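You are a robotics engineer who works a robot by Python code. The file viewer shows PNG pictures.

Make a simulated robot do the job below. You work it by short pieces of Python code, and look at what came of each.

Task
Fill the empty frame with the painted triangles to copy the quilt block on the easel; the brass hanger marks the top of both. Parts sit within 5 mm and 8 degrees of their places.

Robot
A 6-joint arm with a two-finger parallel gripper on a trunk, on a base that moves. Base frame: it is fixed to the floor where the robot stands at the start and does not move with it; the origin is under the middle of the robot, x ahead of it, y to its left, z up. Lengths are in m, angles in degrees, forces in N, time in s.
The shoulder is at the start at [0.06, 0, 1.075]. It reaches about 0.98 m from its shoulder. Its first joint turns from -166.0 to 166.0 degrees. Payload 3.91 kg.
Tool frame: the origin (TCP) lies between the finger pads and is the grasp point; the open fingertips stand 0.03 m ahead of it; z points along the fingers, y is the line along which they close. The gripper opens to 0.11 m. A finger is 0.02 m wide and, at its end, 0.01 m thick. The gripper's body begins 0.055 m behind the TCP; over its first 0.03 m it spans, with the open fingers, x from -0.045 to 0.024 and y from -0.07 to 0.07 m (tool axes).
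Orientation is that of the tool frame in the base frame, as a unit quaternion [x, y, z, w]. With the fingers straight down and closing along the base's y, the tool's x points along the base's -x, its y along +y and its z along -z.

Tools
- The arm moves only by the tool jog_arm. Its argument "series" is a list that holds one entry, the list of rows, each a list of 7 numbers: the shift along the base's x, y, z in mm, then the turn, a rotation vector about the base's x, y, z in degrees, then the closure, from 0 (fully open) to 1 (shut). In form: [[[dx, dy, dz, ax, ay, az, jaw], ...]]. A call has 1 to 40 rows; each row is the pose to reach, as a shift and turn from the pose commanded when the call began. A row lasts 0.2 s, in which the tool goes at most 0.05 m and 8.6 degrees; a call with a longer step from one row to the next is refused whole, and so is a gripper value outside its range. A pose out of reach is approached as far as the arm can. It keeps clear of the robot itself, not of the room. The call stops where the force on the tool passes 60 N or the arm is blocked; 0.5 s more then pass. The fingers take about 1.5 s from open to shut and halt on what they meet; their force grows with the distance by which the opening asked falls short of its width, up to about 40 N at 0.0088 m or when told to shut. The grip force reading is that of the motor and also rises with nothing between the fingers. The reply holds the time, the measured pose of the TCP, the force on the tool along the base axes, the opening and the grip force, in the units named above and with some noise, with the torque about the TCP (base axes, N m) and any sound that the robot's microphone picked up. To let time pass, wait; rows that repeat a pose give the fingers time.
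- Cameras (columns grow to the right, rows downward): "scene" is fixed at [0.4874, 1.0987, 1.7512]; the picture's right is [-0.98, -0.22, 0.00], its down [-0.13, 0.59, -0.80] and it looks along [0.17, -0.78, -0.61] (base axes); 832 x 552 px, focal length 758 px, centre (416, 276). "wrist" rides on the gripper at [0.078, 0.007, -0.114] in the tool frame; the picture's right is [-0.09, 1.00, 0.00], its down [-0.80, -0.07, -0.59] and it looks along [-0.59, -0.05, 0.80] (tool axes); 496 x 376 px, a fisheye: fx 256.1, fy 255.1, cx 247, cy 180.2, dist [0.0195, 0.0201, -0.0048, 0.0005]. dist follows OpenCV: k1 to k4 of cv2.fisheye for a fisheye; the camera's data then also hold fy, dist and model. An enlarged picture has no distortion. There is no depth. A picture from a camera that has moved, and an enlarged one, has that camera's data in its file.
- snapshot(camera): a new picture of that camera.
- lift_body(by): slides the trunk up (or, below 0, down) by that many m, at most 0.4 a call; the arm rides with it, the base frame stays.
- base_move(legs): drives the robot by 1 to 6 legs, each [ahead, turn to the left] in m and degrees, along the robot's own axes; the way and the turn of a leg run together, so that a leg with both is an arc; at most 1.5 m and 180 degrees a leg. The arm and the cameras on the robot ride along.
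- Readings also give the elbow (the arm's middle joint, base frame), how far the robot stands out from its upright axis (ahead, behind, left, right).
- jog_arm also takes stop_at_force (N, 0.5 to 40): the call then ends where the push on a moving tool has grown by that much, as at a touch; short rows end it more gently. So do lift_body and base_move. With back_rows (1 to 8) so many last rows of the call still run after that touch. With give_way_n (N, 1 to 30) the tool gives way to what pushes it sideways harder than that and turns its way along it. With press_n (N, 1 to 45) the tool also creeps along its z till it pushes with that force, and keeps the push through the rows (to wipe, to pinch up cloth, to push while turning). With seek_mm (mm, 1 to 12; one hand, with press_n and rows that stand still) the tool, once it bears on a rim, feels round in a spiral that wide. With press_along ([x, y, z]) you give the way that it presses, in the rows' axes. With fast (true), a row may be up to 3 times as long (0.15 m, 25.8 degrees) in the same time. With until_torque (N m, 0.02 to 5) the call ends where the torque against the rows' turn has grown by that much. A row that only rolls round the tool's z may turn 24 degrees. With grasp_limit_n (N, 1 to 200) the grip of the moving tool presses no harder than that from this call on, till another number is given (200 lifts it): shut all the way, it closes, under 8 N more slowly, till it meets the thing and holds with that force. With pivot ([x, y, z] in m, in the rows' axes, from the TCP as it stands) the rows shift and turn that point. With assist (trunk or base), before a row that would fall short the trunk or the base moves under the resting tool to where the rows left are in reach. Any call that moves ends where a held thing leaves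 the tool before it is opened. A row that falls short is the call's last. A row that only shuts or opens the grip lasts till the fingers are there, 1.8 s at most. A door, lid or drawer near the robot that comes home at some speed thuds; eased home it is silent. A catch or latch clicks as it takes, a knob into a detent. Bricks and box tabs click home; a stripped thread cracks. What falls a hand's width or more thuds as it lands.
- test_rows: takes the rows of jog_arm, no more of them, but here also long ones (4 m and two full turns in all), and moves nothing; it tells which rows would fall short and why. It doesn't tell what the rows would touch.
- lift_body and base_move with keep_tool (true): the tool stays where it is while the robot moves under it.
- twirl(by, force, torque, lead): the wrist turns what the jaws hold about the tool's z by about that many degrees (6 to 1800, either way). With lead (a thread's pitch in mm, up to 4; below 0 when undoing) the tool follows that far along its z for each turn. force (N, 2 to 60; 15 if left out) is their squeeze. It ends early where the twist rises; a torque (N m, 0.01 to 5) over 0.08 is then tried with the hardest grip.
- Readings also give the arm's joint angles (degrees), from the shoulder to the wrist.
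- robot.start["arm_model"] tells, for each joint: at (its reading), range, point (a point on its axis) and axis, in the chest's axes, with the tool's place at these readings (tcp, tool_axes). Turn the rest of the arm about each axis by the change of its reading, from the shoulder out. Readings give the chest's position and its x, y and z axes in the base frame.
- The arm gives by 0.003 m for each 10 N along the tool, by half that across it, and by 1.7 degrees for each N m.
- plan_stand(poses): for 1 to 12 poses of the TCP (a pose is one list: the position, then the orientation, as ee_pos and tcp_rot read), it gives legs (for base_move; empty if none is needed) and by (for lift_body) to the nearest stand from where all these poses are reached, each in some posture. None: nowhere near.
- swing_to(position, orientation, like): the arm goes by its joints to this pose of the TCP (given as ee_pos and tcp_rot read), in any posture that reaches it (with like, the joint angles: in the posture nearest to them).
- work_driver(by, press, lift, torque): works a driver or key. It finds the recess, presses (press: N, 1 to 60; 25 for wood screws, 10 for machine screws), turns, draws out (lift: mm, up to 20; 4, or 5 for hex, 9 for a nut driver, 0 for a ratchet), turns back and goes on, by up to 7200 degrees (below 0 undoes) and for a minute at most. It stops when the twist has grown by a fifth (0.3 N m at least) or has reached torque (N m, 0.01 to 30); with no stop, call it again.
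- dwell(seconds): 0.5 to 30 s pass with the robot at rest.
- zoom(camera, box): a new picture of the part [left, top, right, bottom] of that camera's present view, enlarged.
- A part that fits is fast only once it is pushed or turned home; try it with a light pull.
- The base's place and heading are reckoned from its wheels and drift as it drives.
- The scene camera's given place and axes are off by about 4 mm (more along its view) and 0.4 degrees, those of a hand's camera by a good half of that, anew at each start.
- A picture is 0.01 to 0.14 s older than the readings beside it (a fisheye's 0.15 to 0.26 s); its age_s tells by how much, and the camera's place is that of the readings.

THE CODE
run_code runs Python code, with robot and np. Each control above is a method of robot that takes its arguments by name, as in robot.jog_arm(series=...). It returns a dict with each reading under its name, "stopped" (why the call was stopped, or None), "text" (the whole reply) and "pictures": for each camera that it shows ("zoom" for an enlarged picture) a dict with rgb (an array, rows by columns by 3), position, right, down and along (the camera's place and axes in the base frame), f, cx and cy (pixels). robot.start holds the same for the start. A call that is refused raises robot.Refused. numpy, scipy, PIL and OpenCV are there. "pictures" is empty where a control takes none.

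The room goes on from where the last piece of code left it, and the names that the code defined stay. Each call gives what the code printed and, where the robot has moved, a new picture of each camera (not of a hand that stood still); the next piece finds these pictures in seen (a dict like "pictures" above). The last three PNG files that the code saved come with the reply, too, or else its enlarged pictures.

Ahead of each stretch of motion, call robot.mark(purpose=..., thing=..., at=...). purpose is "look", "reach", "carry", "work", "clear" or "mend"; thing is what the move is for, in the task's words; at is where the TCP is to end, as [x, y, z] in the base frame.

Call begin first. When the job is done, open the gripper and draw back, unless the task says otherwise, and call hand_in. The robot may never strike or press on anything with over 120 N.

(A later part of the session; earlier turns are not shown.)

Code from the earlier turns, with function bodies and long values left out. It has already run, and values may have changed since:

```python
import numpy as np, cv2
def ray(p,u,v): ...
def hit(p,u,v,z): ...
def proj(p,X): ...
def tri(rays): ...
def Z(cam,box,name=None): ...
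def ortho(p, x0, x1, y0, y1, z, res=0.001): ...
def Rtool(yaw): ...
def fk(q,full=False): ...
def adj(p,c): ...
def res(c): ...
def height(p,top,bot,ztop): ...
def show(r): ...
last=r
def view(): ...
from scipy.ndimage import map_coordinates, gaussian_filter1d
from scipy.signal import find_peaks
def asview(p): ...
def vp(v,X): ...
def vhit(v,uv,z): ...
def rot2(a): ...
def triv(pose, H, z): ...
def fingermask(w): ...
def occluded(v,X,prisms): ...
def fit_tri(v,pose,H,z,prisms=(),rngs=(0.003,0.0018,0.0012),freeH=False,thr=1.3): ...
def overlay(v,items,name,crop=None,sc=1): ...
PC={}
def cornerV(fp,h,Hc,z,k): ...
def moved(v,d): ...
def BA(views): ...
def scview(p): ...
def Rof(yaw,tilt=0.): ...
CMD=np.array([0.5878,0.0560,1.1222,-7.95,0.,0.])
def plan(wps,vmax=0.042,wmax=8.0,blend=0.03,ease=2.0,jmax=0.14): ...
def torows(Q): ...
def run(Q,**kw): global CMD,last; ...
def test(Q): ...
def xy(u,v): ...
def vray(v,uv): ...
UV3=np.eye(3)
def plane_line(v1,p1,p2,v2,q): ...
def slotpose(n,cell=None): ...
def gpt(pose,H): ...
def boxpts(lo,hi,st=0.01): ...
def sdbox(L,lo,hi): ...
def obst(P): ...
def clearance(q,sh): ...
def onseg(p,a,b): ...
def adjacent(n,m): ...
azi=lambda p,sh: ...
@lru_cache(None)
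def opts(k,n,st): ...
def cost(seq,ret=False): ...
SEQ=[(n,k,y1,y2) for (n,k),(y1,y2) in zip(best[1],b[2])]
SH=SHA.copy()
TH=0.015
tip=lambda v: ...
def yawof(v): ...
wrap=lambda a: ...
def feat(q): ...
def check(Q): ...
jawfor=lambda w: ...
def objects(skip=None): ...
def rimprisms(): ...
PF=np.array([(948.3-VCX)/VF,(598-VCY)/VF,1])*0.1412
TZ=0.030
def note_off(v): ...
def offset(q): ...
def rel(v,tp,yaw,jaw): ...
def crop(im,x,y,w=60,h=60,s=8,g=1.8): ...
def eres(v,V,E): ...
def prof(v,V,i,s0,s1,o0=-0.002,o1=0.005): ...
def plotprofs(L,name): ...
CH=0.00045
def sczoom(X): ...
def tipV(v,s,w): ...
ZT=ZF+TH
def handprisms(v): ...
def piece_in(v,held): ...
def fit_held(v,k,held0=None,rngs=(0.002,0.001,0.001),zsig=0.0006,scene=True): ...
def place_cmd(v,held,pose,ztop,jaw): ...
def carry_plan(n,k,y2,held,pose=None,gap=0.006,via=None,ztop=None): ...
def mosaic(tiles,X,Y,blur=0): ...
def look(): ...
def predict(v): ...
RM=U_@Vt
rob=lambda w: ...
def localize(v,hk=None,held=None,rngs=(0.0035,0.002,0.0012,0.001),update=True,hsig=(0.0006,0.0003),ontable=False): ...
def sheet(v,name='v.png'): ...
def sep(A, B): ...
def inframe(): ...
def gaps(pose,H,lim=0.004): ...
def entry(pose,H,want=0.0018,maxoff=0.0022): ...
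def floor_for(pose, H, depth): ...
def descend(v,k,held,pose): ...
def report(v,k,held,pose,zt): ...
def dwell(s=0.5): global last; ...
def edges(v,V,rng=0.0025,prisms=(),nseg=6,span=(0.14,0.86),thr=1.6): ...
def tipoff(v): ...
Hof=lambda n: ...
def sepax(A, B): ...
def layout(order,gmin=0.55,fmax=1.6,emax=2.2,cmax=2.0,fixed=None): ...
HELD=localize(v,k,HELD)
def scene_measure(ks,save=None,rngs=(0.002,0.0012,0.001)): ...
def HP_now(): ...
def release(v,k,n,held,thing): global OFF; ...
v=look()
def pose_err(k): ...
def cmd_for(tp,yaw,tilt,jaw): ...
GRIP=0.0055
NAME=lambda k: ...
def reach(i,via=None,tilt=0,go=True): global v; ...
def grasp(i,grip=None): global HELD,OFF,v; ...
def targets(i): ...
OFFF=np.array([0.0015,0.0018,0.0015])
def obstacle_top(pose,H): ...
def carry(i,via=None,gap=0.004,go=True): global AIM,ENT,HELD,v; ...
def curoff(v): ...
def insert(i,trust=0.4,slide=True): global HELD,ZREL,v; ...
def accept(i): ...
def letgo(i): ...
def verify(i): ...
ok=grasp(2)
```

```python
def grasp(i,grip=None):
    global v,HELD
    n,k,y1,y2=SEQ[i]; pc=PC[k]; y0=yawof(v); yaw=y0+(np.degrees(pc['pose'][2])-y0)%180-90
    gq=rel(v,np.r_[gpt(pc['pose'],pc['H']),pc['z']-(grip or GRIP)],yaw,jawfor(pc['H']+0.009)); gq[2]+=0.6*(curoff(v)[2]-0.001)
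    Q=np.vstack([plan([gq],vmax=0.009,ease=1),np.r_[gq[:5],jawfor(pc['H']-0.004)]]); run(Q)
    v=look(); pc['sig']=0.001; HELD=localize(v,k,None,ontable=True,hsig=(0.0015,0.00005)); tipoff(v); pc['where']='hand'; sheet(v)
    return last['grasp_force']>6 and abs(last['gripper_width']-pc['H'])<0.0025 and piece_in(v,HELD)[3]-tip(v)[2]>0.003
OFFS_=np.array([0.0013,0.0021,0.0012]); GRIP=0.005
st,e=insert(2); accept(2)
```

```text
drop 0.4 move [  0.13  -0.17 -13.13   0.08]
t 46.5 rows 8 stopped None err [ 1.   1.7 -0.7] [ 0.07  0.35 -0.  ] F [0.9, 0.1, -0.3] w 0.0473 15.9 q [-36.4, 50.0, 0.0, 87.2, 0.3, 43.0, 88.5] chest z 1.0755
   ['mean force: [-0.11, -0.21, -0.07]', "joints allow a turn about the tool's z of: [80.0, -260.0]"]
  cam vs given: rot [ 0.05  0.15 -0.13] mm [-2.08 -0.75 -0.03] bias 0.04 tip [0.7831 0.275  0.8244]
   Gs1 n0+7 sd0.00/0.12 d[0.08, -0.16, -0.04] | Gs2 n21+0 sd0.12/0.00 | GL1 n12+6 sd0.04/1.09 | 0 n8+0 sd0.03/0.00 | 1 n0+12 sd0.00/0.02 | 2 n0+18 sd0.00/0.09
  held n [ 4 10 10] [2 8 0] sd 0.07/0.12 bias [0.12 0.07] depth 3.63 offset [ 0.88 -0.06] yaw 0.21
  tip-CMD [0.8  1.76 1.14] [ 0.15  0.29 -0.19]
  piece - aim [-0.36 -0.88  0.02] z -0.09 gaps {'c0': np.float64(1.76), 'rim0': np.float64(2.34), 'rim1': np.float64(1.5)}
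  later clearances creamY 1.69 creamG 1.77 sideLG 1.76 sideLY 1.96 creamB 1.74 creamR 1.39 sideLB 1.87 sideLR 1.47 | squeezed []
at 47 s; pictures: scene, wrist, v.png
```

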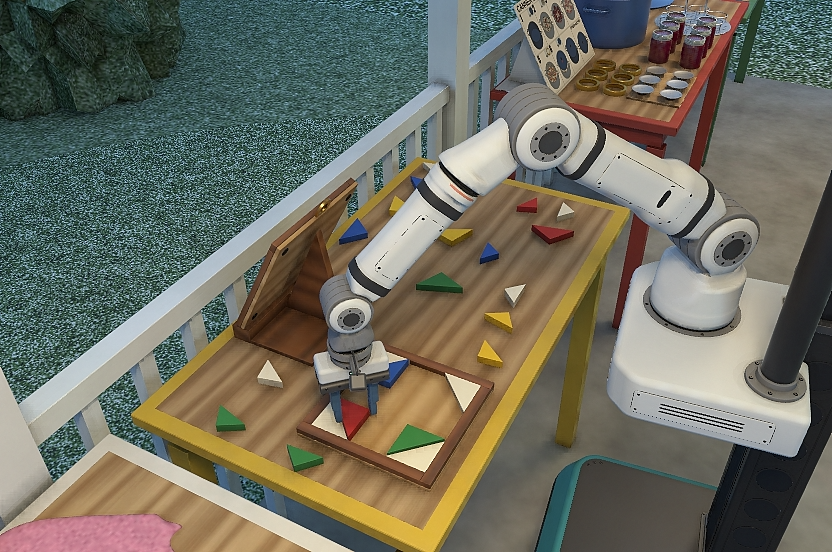

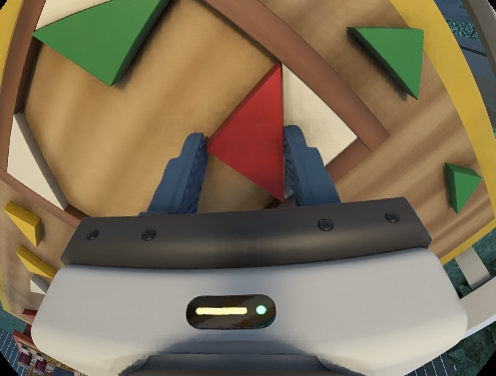

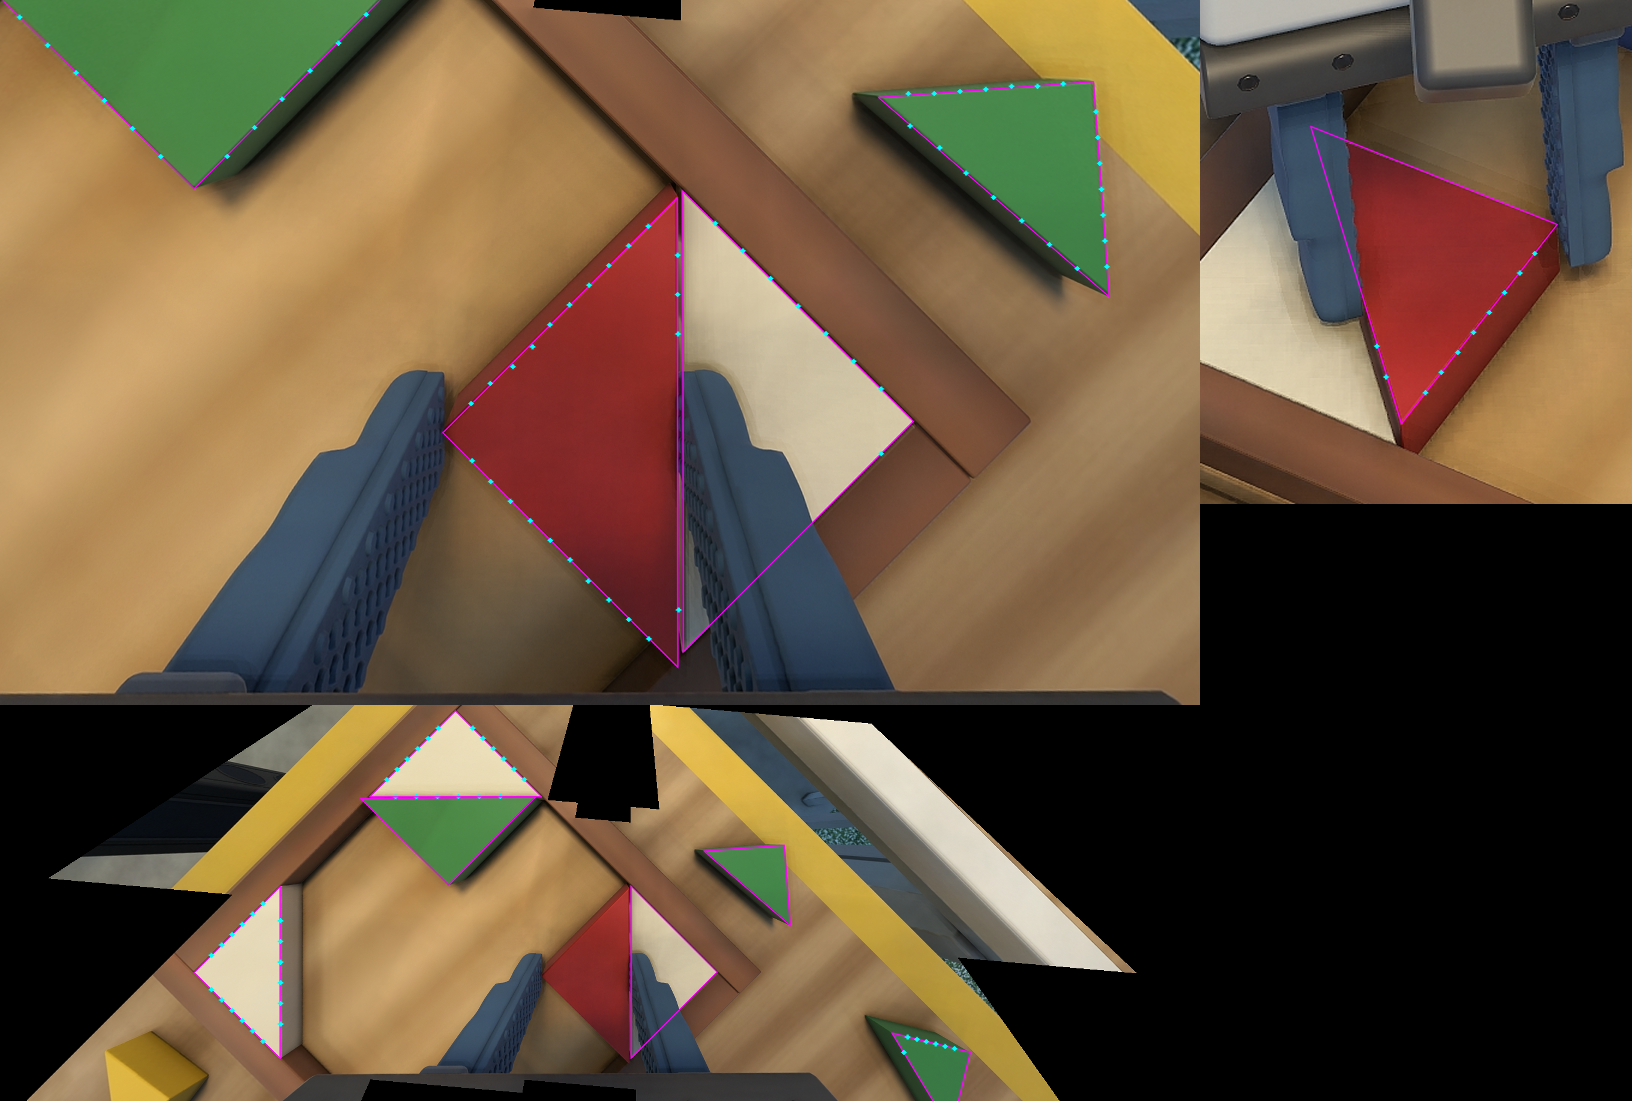

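```python
def nudge(i,gain=0.85,extra=(0,0),dz=True):
    global v,HELD
    n,k,_,_=SEQ[i]; q=place_cmd(v,HELD,AIM+np.r_[np.array(extra)/1000,0],ZREL,CMD[5]); q=CMD+(q-CMD)*gain
    if not dz: q[2]=CMD[2]
    print('  nudge',((q-CMD)[:4]*[1000,1000,1000,1]).round(2)); r=run(np.array([q,q,q]),stop_at_force=5); v=look(); HELD=localize(v,k,HELD); tipoff(v); return report(v,k,HELD,AIM,ZREL)
def letgo(i,w=0.016):
    n,k,_,_=SEQ[i]; x=piece_in(v,HELD); PC[k].update(pose=x[:3],z=ZT,where='frame',slot=n,sig=0.001,drop=x[3]-ZT,rel=x[:3].copy())
    o=CMD.copy(); o[5]=jawfor(PC[k]['H']+w); u1=o.copy(); u1[2]+=0.006; u2=o.copy(); u2[2]+=0.02
    robot.mark(purpose='clear',thing=NAME(k),at=[*map(float,u2[:3])]); run(np.array([o,u1,u2]))
def verify(i):
    k=SEQ[i][1]; pc=PC[k]; scene_measure([k]); d=(pc['pose']-pc['rel'])[:2]@rot2(pc['pose'][2])*1000
    print('  ',SEQ[i][0],'drop %.1f'%(pc['drop']*1000),'shift to apex, along',d.round(2),'off nominal',pose_err(k),{a:float(b) for a,b in gaps(pc['pose'],pc['H']).items() if a!=k})
def floor_for(pose,H,depth):
    zt=ZT+0.0004
    for lo,hi in((-0.0205,-0.0002),(H+0.0002,H+0.0205)):
        A=np.array([[lo,-.012],[hi,-.012],[hi,.012],[lo,.012]])@rot2(pose[2]).T+pose[:2]
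        for B,z in inframe().values():
            if sep(A,B)<0: zt=max(zt,z+0.0012+depth)
    return zt
e=nudge(2,extra=(0.2,0),dz=False); cm=accept(2)
if cm>1.35: letgo(2); reach(3); verify(2)
```

```text
nudge [ 0.47  0.75  0.   -0.02]
t 47.3 rows 3 stopped None err [ 0.5  0.8 -0.6] [0.07 0.35 0.01] F [-0.3, 0.8, 0.3] w 0.0473 15.2 q [-36.3, 49.9, 0.0, 87.3, 0.3, 43.0, 88.5] chest z 1.0755
   ['mean force: [-0.47, 0.01, -0.26]', "joints allow a turn about the tool's z of: [80.0, -260.0]"]
  cam vs given: rot [ 0.05  0.16 -0.12] mm [-2.08 -0.57 -0.18] bias 0.05 tip [0.7831 0.275  0.8244]
   Gs1 n0+7 sd0.00/0.13 d[0.08, -0.17, -0.05] | Gs2 n21+0 sd0.12/0.00 | GL1 n12+6 sd0.05/1.09 | 0 n8+0 sd0.03/0.00 | 1 n0+12 sd0.00/0.01 | 2 n0+18 sd0.00/0.11
  held n [ 4 10 10] [2 8 0] sd 0.07/0.10 bias [0.13 0.05] depth 3.61 offset [ 0.92 -0.05] yaw 0.22
  tip-CMD [0.31 1.09 1.18] [ 0.15  0.3  -0.18]
  piece - aim [-0.35 -0.81  0.03] z -0.08 gaps {'c0': np.float64(1.71), 'rim0': np.float64(2.34), 'rim1': np.float64(1.44)}
  later clearances creamY 1.69 creamG 1.76 sideLG 1.76 creamB 1.73 creamR 1.41 sideLB 1.87 sideLR 1.50 midR 1.94 | squeezed []
t 48.7 rows 3 stopped None err [ 1.4  1.3 -0.9] [0.12 0.2  0.01] F [0.6, -0.2, 0.4] w 0.0636 0.1 q [-36.3, 48.1, 0.0, 87.2, 0.3, 44.8, 88.5] chest z 1.0755
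   ["joints allow a turn about the tool's z of: [80.0, -260.0]"]
rows 21 min clearance -0.011 reach 0.569 0.729 roll 12.0 89.0
  scene RL2 [6 8 4] mean 0.08 sd 0.05 moved [ 1.05  0.83 -0.14]
   corR drop 0.3 shift to apex, along [-1.32 -0.21] off nominal [ 0.37  1.21 -0.1 ] {'c0': 0.33, 'rim0': 1.63, 'rim1': 0.28}
at 49 s; pictures: scene, wrist, 368_zoom.png, 369_zoom.png, 371_zoom.png
```

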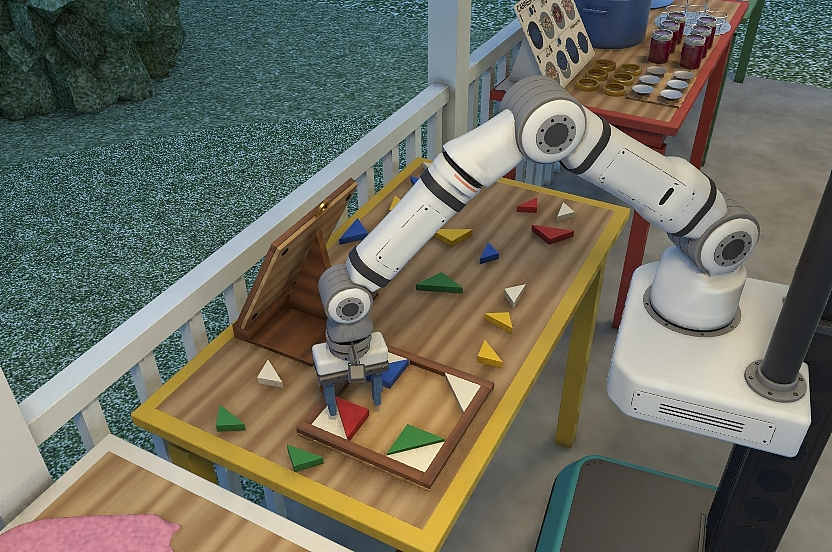

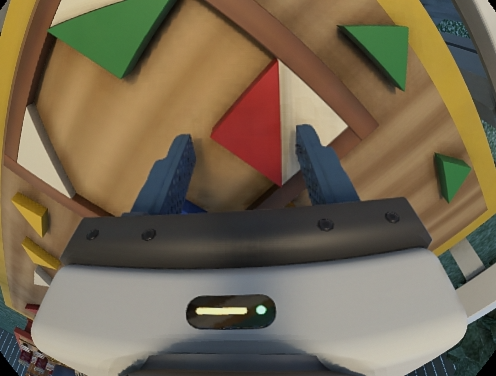

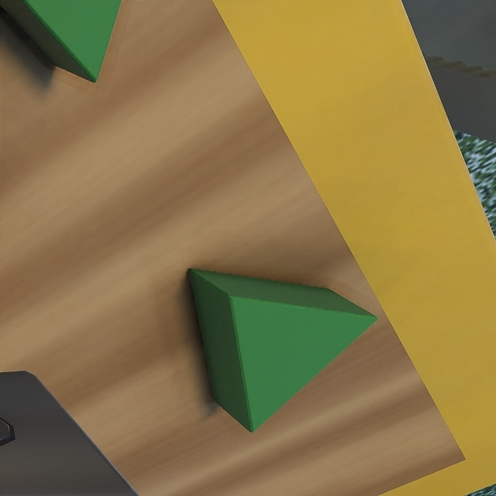

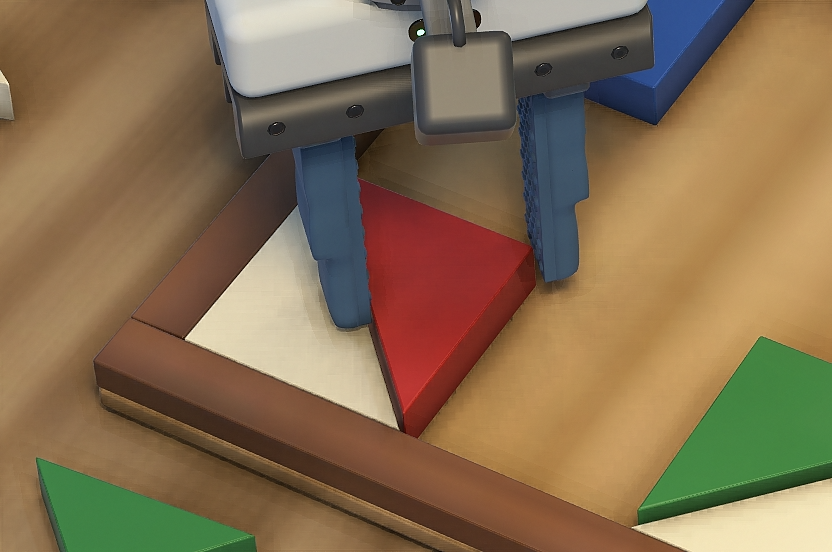

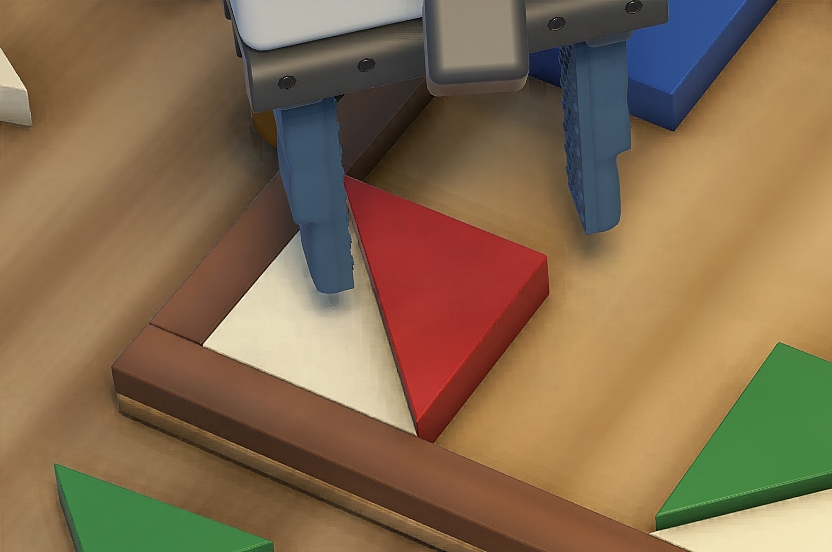

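```python
def qual(Q):
    c=np.array([clearance(q,SH) for q in Q]); return c[:,0].min(),c[:,1].min(),c[:,1].max()
def route(up,dn,end,**kw):
    # straight if clear, else bowed away from the easel and railing
    need=min(0.035,clearance(end,SH)[0]-0.003,clearance(CMD,SH)[0]-0.003); best=None
    for bow in (0,0.03,-0.03,0.06,-0.06,0.09,0.12,0.16):
        for fr in ((0.5,) if bow==0 else (0.5,0.33,0.67)):
            m=up+(dn-up)*fr; m[:2]-=bow*UV3[:2,0]
            Q=plan([up,dn,end],**kw) if bow==0 else plan2(up,m,dn,end,**kw); c,lo,hi=qual(Q)
            if c>=need and lo>0.315 and hi<0.762: return Q
            if best is None or c>best[0]: best=(c,Q)
    return best[1]
def plan2(up,m,dn,end,**kw):
    c=2*m-(up+dn)/2; return plan([up]+[(1-t)**2*up+2*t*(1-t)*c+t*t*dn for t in np.linspace(0,1,8)[1:-1]]+[dn,end],**kw)
def reach(i,tilt=0,go=True):
    global v
    n,k,y1,y2=SEQ[i]; pc=PC[k]; yaw=y1+(np.degrees(pc['pose'][2])-y1)%180-90
    hov=cmd_for(np.r_[gpt(pc['pose'],pc['H']),pc['z']+0.012],yaw,tilt,jawfor(pc['H']+0.016))
    up=CMD.copy(); up[2]=max(CMD[2]+0.005,ZT+TZ+0.04); dn=hov.copy(); dn[2]=ZT+TZ+0.04
    Q=route(up,dn,hov,blend=0.03,ease=2.5); Q=np.vstack([Q,Q[-1]])
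    if not check(Q) or not go: return False
    robot.mark(purpose='reach',thing=NAME(k),at=[*map(float,hov[:2]),float(hov[2]-0.017)])
    run(Q); v=look(); PC[k]['sig']=0.0004; localize(v); tipoff(v)
    d=(np.r_[gpt(pc['pose'],pc['H']),pc['z']-GRIP]-tip(v))*1000; print('  to grasp',d.round(2)); sheet(v); return abs(d[:2]).max()<5 and abs(d[2]+17)<3
def carry(i,gap=0.004,go=True):
    global v,HELD,AIM,ENT
    n,k,y1,y2=SEQ[i]; H=PC[k]['H']; AIM,ENT=targets(i); zt=obstacle_top(AIM,H)+gap+TH
    q=np.r_[gpt(ENT,H),zt+0.025,y2,CMD[4],CMD[5]]
    for _ in range(3):
        u=dict(cmd=q,R=Rof(q[3]-0.1,q[4]).as_matrix()@RM); u['t']=q[:3]+TZ*Rof(*q[3:5]).as_matrix()[:,2]+OFFF-u['R']@PF; q=place_cmd(u,HELD,ENT,zt,CMD[5])
    zc=q[2]-zt+ZT+TH+0.028; up=CMD.copy(); up[2]=zc; dn=q.copy(); dn[2]=zc
    Q=route(up,dn,q,blend=0.025,ease=3); Q=np.vstack([Q,Q[-1],Q[-1]])
    if not check(Q) or not go: return False
    robot.mark(purpose='carry',thing=NAME(k),at=[*map(float,q[:2]),float(q[2]-0.013)])
    run(Q); v=look(); HELD=localize(v,k,HELD); tipoff(v); report(v,k,HELD,ENT,zt); sheet(v); return True
OFFF=np.array([0.001,0.0024,0.0012])
ok=reach(3); verify(2)
if ok: ok=grasp(3); print(ok)
```

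```text
rows 21 min clearance 0.037 reach 0.518 0.729 roll 12.0 89.0
t 53.1 rows 21 stopped None err [2.2 0.  1.4] [-0.17  0.19 -0.1 ] F [-0.7, 0.1, -0.7] w 0.0636 0.1 q [22.9, 67.0, 0.0, 49.7, -0.2, 63.2, 12.0] chest z 1.0756
   ["joints allow a turn about the tool's z of: [160.0, -180.0]"]
  cam vs given: rot [ 0.03  0.07 -0.09] mm [-1.64  1.34 -0.1 ] bias 0.11 tip [ 0.8764 -0.3889  0.8298]
   BL2 n21+0 sd0.02/0.00 | YL2 n21+0 sd0.03/0.00 d[0.37, 0.05, 0.05]
  tip-CMD [2.4  1.33 1.88] [ 0.04  0.14 -0.19]
  to grasp [ -1.13   2.55 -17.15]
  scene RL2 [8 8 8] mean 0.07 sd 0.06 moved [-0.    0.01  0.03]
   corR drop 0.3 shift to apex, along [-1.32 -0.22] off nominal [ 0.37  1.23 -0.07] {'c0': 0.35, 'rim0': 1.62, 'rim1': 0.29}
t 54.8 rows 4 stopped None err [ 1.   0.4 -0.7] [-0.21  0.08  0.26] F [0.6, 0.2, 0.9] w 0.0474 16.6 q [22.7, 67.9, 0.0, 50.9, -0.3, 61.2, 11.7] chest z 1.0755
   ["joints allow a turn about the tool's z of: [160.0, -180.0]"]
  cam vs given: rot [-0.16  0.12 -0.11] mm [-1.3   0.77 -1.71] bias 0.09 tip [ 0.8746 -0.3849  0.8123]
   BL2 n16+4 sd0.01/0.15
  held n [ 5 10 10] [4 1 7] sd 0.05/0.06 bias [0.07 0.07] depth 5.36 offset [ 1.19 -0.05] yaw 0.09
  tip-CMD [1.73 2.81 0.97] [-0.17  0.18  0.02]
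True
at 55 s; pictures: scene, wrist, v.png
```

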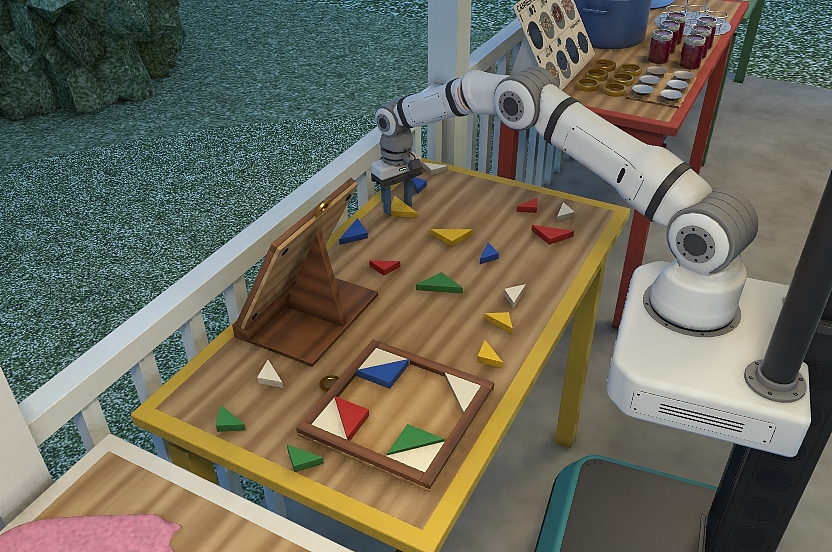

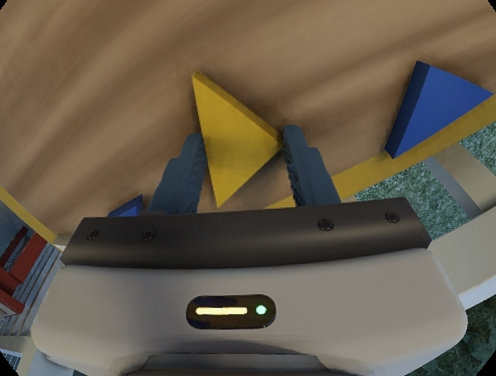

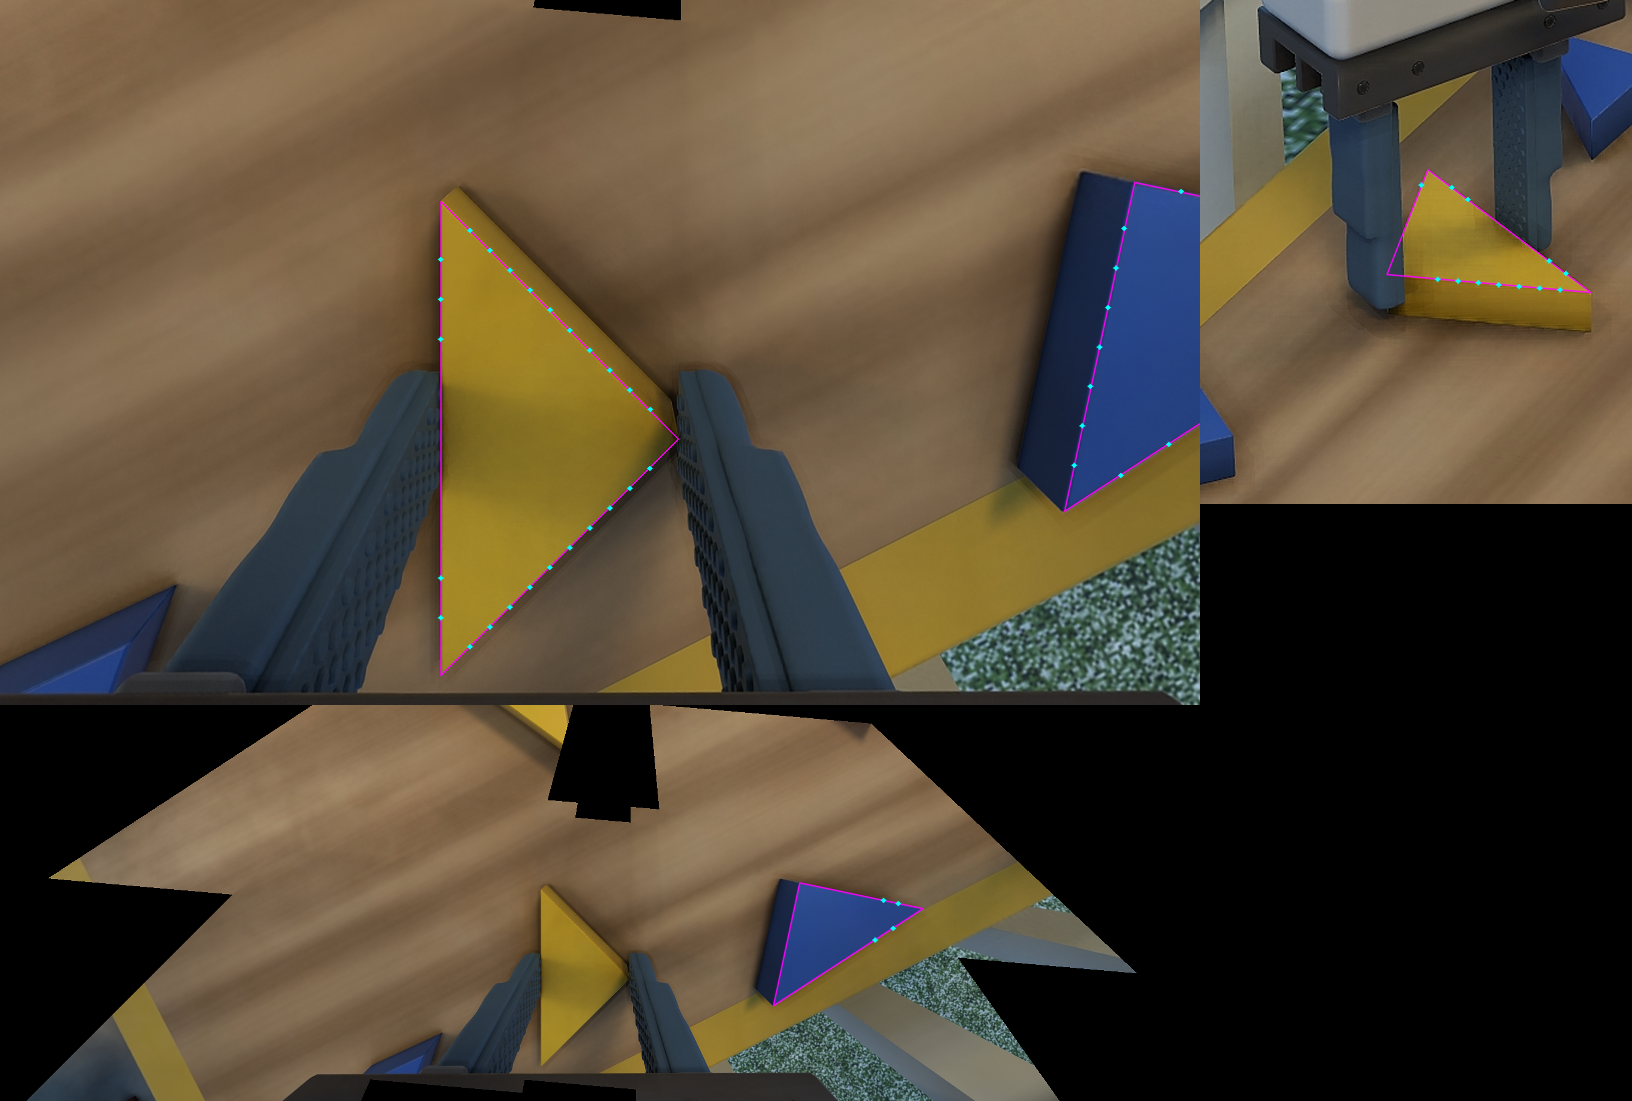

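```python
def sane(i,H0):
    k=SEQ[i][1]; a=piece_in(v,H0); b=piece_in(v,HELD); e=(b[:2]-ENT[:2])*1000
    nref=sum(len(E) for _,E in v['items'][:-1])+sum(len(E) for _,E in v['wide']['items'])
    ok=abs((a-b)[[0,1,3]]).max()<0.0008 and abs(e).max()<4 and nref>=20 and last['stopped'] is None
    print('  sane',ok,'slip',((b-a)*[1000,1000,57.3,1000]).round(2),'refs',nref); return ok
H0=HELD.copy()
if carry(3) and sane(3,H0): st,e=insert(3); accept(3)
```

```text
plan: final [-0.4  -0.88] entry [1.03 1.11] clear 2.00 worst later 1.60
rows 22 min clearance 0.05 reach 0.456 0.727 roll 12.0 88.0
t 59.4 rows 22 stopped None err [-0.2  2.5  1.2] [0.  0.  0.4] F [0.1, 0.7, -0.6] w 0.0474 16.8 q [-36.2, 34.6, 0.0, 118.4, 0.1, 26.9, 88.2] chest z 1.0755
   ['mean force: [0.27, 0.05, -0.46]', "joints allow a turn about the tool's z of: [80.0, -260.0]"]
  cam vs given: rot [-0.    0.01 -0.01] mm [-0.59 -1.27  0.08] bias 0.12 tip [0.6543 0.2025 0.8376]
   Gs2 n0+17 sd0.00/0.16 | GL1 n14+5 sd0.08/0.94 | Ys1 n4+0 sd0.06/0.00 | RL2 n21+6 sd0.05/0.47 d[0.18, -0.18, 0.12] | 0 n0+10 sd0.00/0.07 | 1 n0+9 sd0.00/0.06 | 2 n6+0 sd0.02/0.00
  held n [ 5 10 10] [2 3 8] sd 0.09/0.10 bias [0.09 0.04] depth 5.10 offset [ 1.22 -0.2 ] yaw 0.28
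  tip-CMD [-0.05  3.44  2.35] [ 0.11 -0.04  0.09]
  piece - aim [-1.06  0.81  0.38] z 0.92 gaps {'c2': np.float64(1.17), 'rim2': np.float64(0.7), 'rim3': np.float64(2.73)}
  sane True slip [-0.05 -0.15  0.19 -0.22] refs 92
  drop 1.3 move [  0.34  -0.14 -12.93  -0.37]
t 61.2 rows 8 stopped None err [1.4 1.5 0. ] [ 0.1  -0.06  0.21] F [0.4, -0.1, -0.5] w 0.0474 15.7 q [-35.8, 36.2, 0.0, 118.4, 0.1, 25.2, 88.3] chest z 1.0755
   ['mean force: [0.22, -0.36, -0.41]', "joints allow a turn about the tool's z of: [80.0, -260.0]"]
  cam vs given: rot [-0.    0.01 -0.03] mm [-0.75 -1.3  -0.84] bias 0.09 tip [0.6552 0.2    0.8236]
   Gs2 n0+10 sd0.00/0.78 | GL1 n12+5 sd0.07/0.86 | RL2 n10+10 sd0.04/0.37 | 0 n0+9 sd0.00/0.04 | 1 n0+10 sd0.00/0.04 | 2 n7+0 sd0.01/0.00
  held n [ 5 10 10] [2 3 7] sd 0.06/0.05 bias [0.17 0.06] depth 5.18 offset [ 1.37 -0.24] yaw -0.04
  tip-CMD [1.41 1.98 1.36] [ 0.12 -0.04 -0.01]
  piece - aim [ 0.81 -0.43 -0.42] z -0.22 gaps {'c2': np.float64(0.69), 'rim2': np.float64(2.59), 'rim3': np.float64(0.2)}
  later clearances sideLY 1.97 creamB 1.59 creamR 1.59 sideLR 1.81 | squeezed []
at 61 s; pictures: scene, wrist, v.png
```

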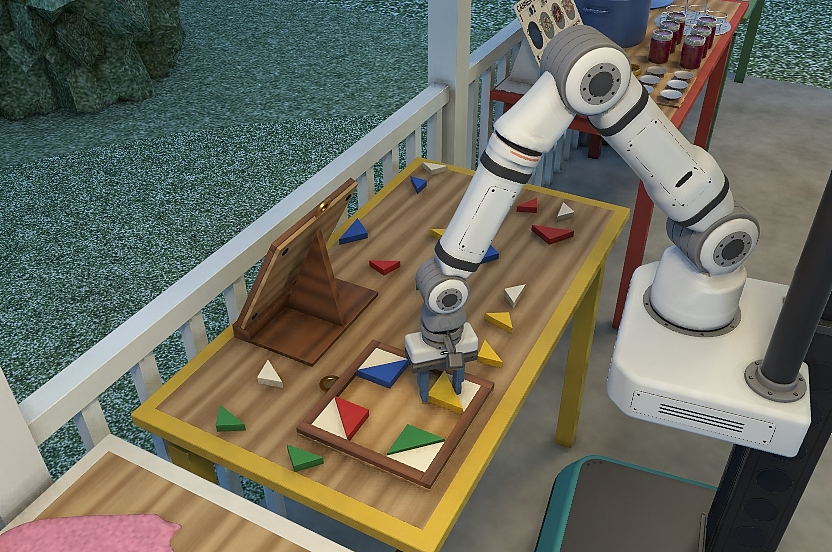

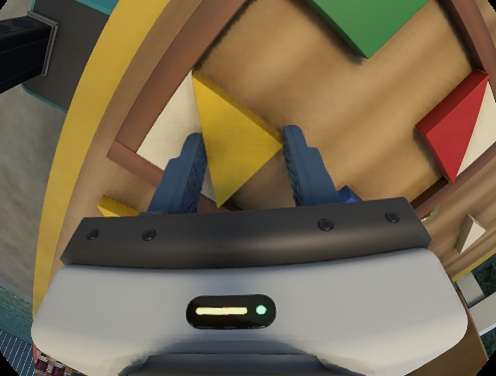

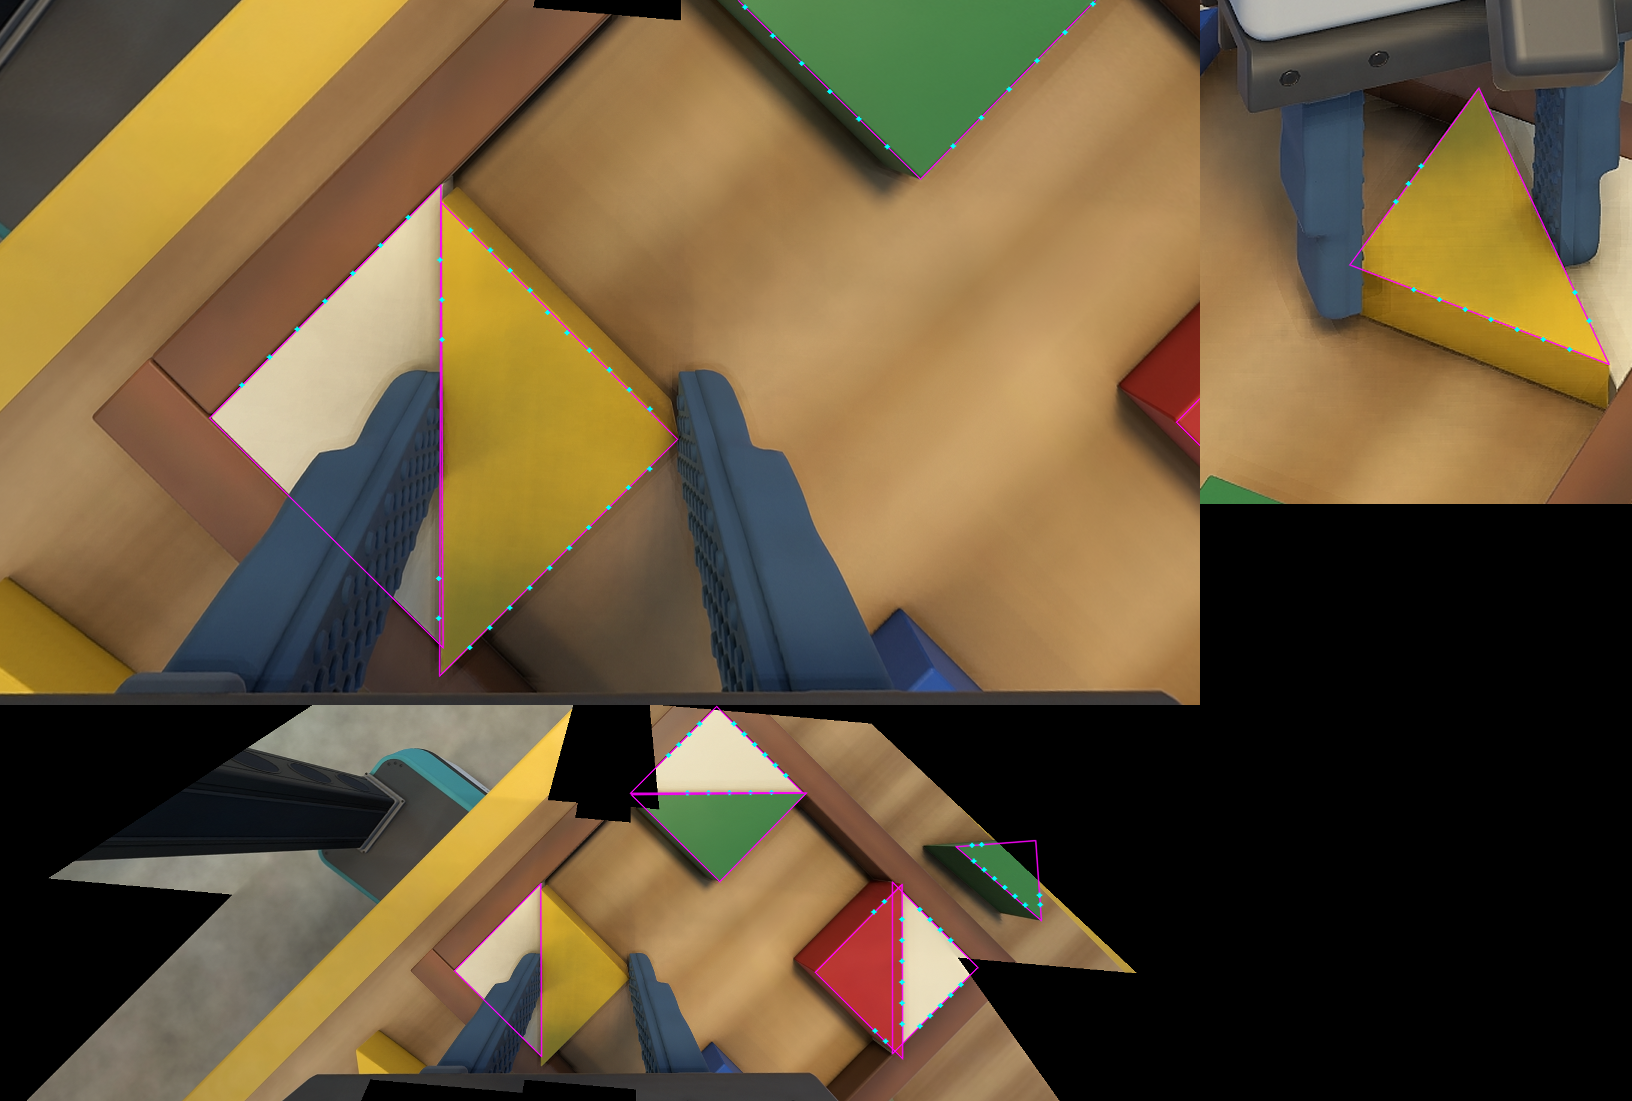

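```python
import inspect
def edges(v,V,rng=0.0025,prisms=(),nseg=6,span=(0.14,0.86),thr=1.6):
    c=CH; out=[]
    if 'imf' not in v: v['imf']=v['img'].astype(np.float32)
    if 'ok' not in v: v['ok']=v['valid']&~fingermask(v['w']) if 'w' in v else v['valid']
    for i in range(len(V)):
        A,B=V[i],V[(i+1)%len(V)]; e=B-A; n=np.array([e[1],-e[0],0]); n/=np.linalg.norm(n)
        M=(A+B)/2; te=vp(v,B)-vp(v,A); te/=np.linalg.norm(te); dn=vp(v,M+n*0.001)-vp(v,M); sc=abs(dn[0]*te[1]-dn[1]*te[0])*1000
        ou=c*max(0,-n@(M-v['t'])/(v['t'][2]-M[2])); dl=c+ou; coarse=sc<3500 or 'w' not in v
        step=0.33/sc; off=np.arange(-rng-c-3/sc,rng+ou+3/sc,step); bs=np.linspace(*span,nseg+1)
        for k in range(nseg):
            s=np.linspace(bs[k],bs[k+1],20); X=A+s[:,None,None]*e+off[None,:,None]*n; uv=vp(v,X)
            iu=np.round(uv).astype(int); h,w=v['ok'].shape
            if iu.min()<1 or iu[...,0].max()>w-2 or iu[...,1].max()>h-2: continue
            if not v['ok'][iu[...,1],iu[...,0]].all(): continue
            if len(prisms) and occluded(v,X[::19,::6],prisms).any(): continue
            pr=cv2.remap(v['imf'],uv[...,0].astype(np.float32),uv[...,1].astype(np.float32),cv2.INTER_CUBIC).mean(0)
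            g=np.linalg.norm(gaussian_filter1d(pr,2.0 if coarse else 1.6,axis=0,order=1,mode='nearest'),axis=1)*3
            pk,_=find_peaks(g,height=thr)
            pk=[j for j in pk if g[j]>=(0.3 if coarse else 0.36)*g[max(j-9,0):j+9].max() and g[j]>=0.06*g.max() and 4<j<len(g)-5]
            if not len(pk): continue
            pos=[off[j]+step*0.5*(g[j-1]-g[j+1])/(g[j-1]-2*g[j]+g[j+1]) for j in pk]; sec=[]
            if coarse:
                p=max([(g[j],p) for j,p in zip(pk,pos) if p-pos[0]<dl+0.4/sc])[1]; oa=p-ou*0.4; ob=oa if p==pos[0] else pos[0]-ou*0.4
            else:
                sec=[p for p in pos[1:] if abs(p-pos[0]-dl)<max(0.4*dl,0.9/sc)]
                if sec: oa=ob=((pos[0]+c)+(min(sec,key=lambda p:abs(p-pos[0]-dl))-ou))/2
                else: oa,ob=pos[0]-ou,pos[0]+c
            Pm=A+s.mean()*e; out.append((i,*vp(v,Pm+oa*n),*vp(v,Pm+ob*n),bool(sec)))
    return np.array(out).reshape(-1,6)
def letgo(i,w=0.016):
    global v
    n,k,_,_=SEQ[i]; x=piece_in(v,HELD); PC[k].update(pose=x[:3].copy(),z=ZT,where='frame',slot=n,sig=0.001,drop=x[3]-ZT,rel=x[:3].copy()); T0=tip(v); Y=rot2(np.radians(yawof(v)))
    o=CMD.copy(); o[5]=jawfor(PC[k]['H']+w); u1=o.copy(); u1[2]+=0.006; u2=o.copy(); u2[2]+=0.02
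    robot.mark(purpose='clear',thing=NAME(k),at=[*map(float,u2[:3])]); run(np.array([o]))
    v=look(); localize(v); sheet(v,'r.png'); print('  in tool axes: hand moved',((tip(v)-T0)[:2]@Y*1000).round(2),'piece moved',((PC[k]['pose']-x[:3])[:2]@Y*1000).round(2),'turned %.2f'%np.degrees(PC[k]['pose'][2]-x[2]))
    run(np.array([u1,u2]))
letgo(3); verify(3)
```

```text
t 62.0 rows 1 stopped None err [ 1.5  1.5 -0.2] [ 0.1  -0.06  0.21] F [0.2, -0.3, -0.5] w 0.0635 0.1 q [-35.8, 36.3, 0.0, 118.4, 0.1, 25.2, 88.3] chest z 1.0755
   ['mean force: [-0.06, -0.02, 0.29]', "joints allow a turn about the tool's z of: [80.0, -260.0]"]
  cam vs given: rot [-0.    0.06 -0.  ] mm [-0.67 -1.38 -0.64] bias 0.08 tip [0.6553 0.1999 0.8236]
   Gs2 n0+10 sd0.00/0.93 | GL1 n12+5 sd0.04/0.10 | RL2 n10+10 sd0.06/0.37 | YL2 n21+0 sd0.10/0.00 d[-0.08, 0.08, 0.59] | 0 n0+9 sd0.00/0.04 | 1 n0+10 sd0.00/0.01 | 2 n8+0 sd0.02/0.00
  in tool axes: hand moved [0.11 0.04] piece moved [-0.11 -0.02] turned 0.59
t 62.8 rows 2 stopped None err [ 1.3  2.8 -1.1] [ 0.1  -0.06  0.21] F [-0.3, -0.2, 0.5] w 0.0635 0.1 q [-35.9, 33.8, 0.0, 118.3, 0.1, 27.7, 88.4] chest z 1.0755
   ["joints allow a turn about the tool's z of: [80.0, -260.0]"]
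  scene YL2 [6 6 8] mean 0.08 sd 0.05 moved [-0.06  0.25 -0.29]
   corY drop 1.1 shift to apex, along [0.05 0.35] off nominal [ 0.27 -0.98 -0.11] {'c2': 0.99, 'rim2': 2.19, 'rim3': 0.67}
at 63 s; pictures: scene, wrist, r.png
```

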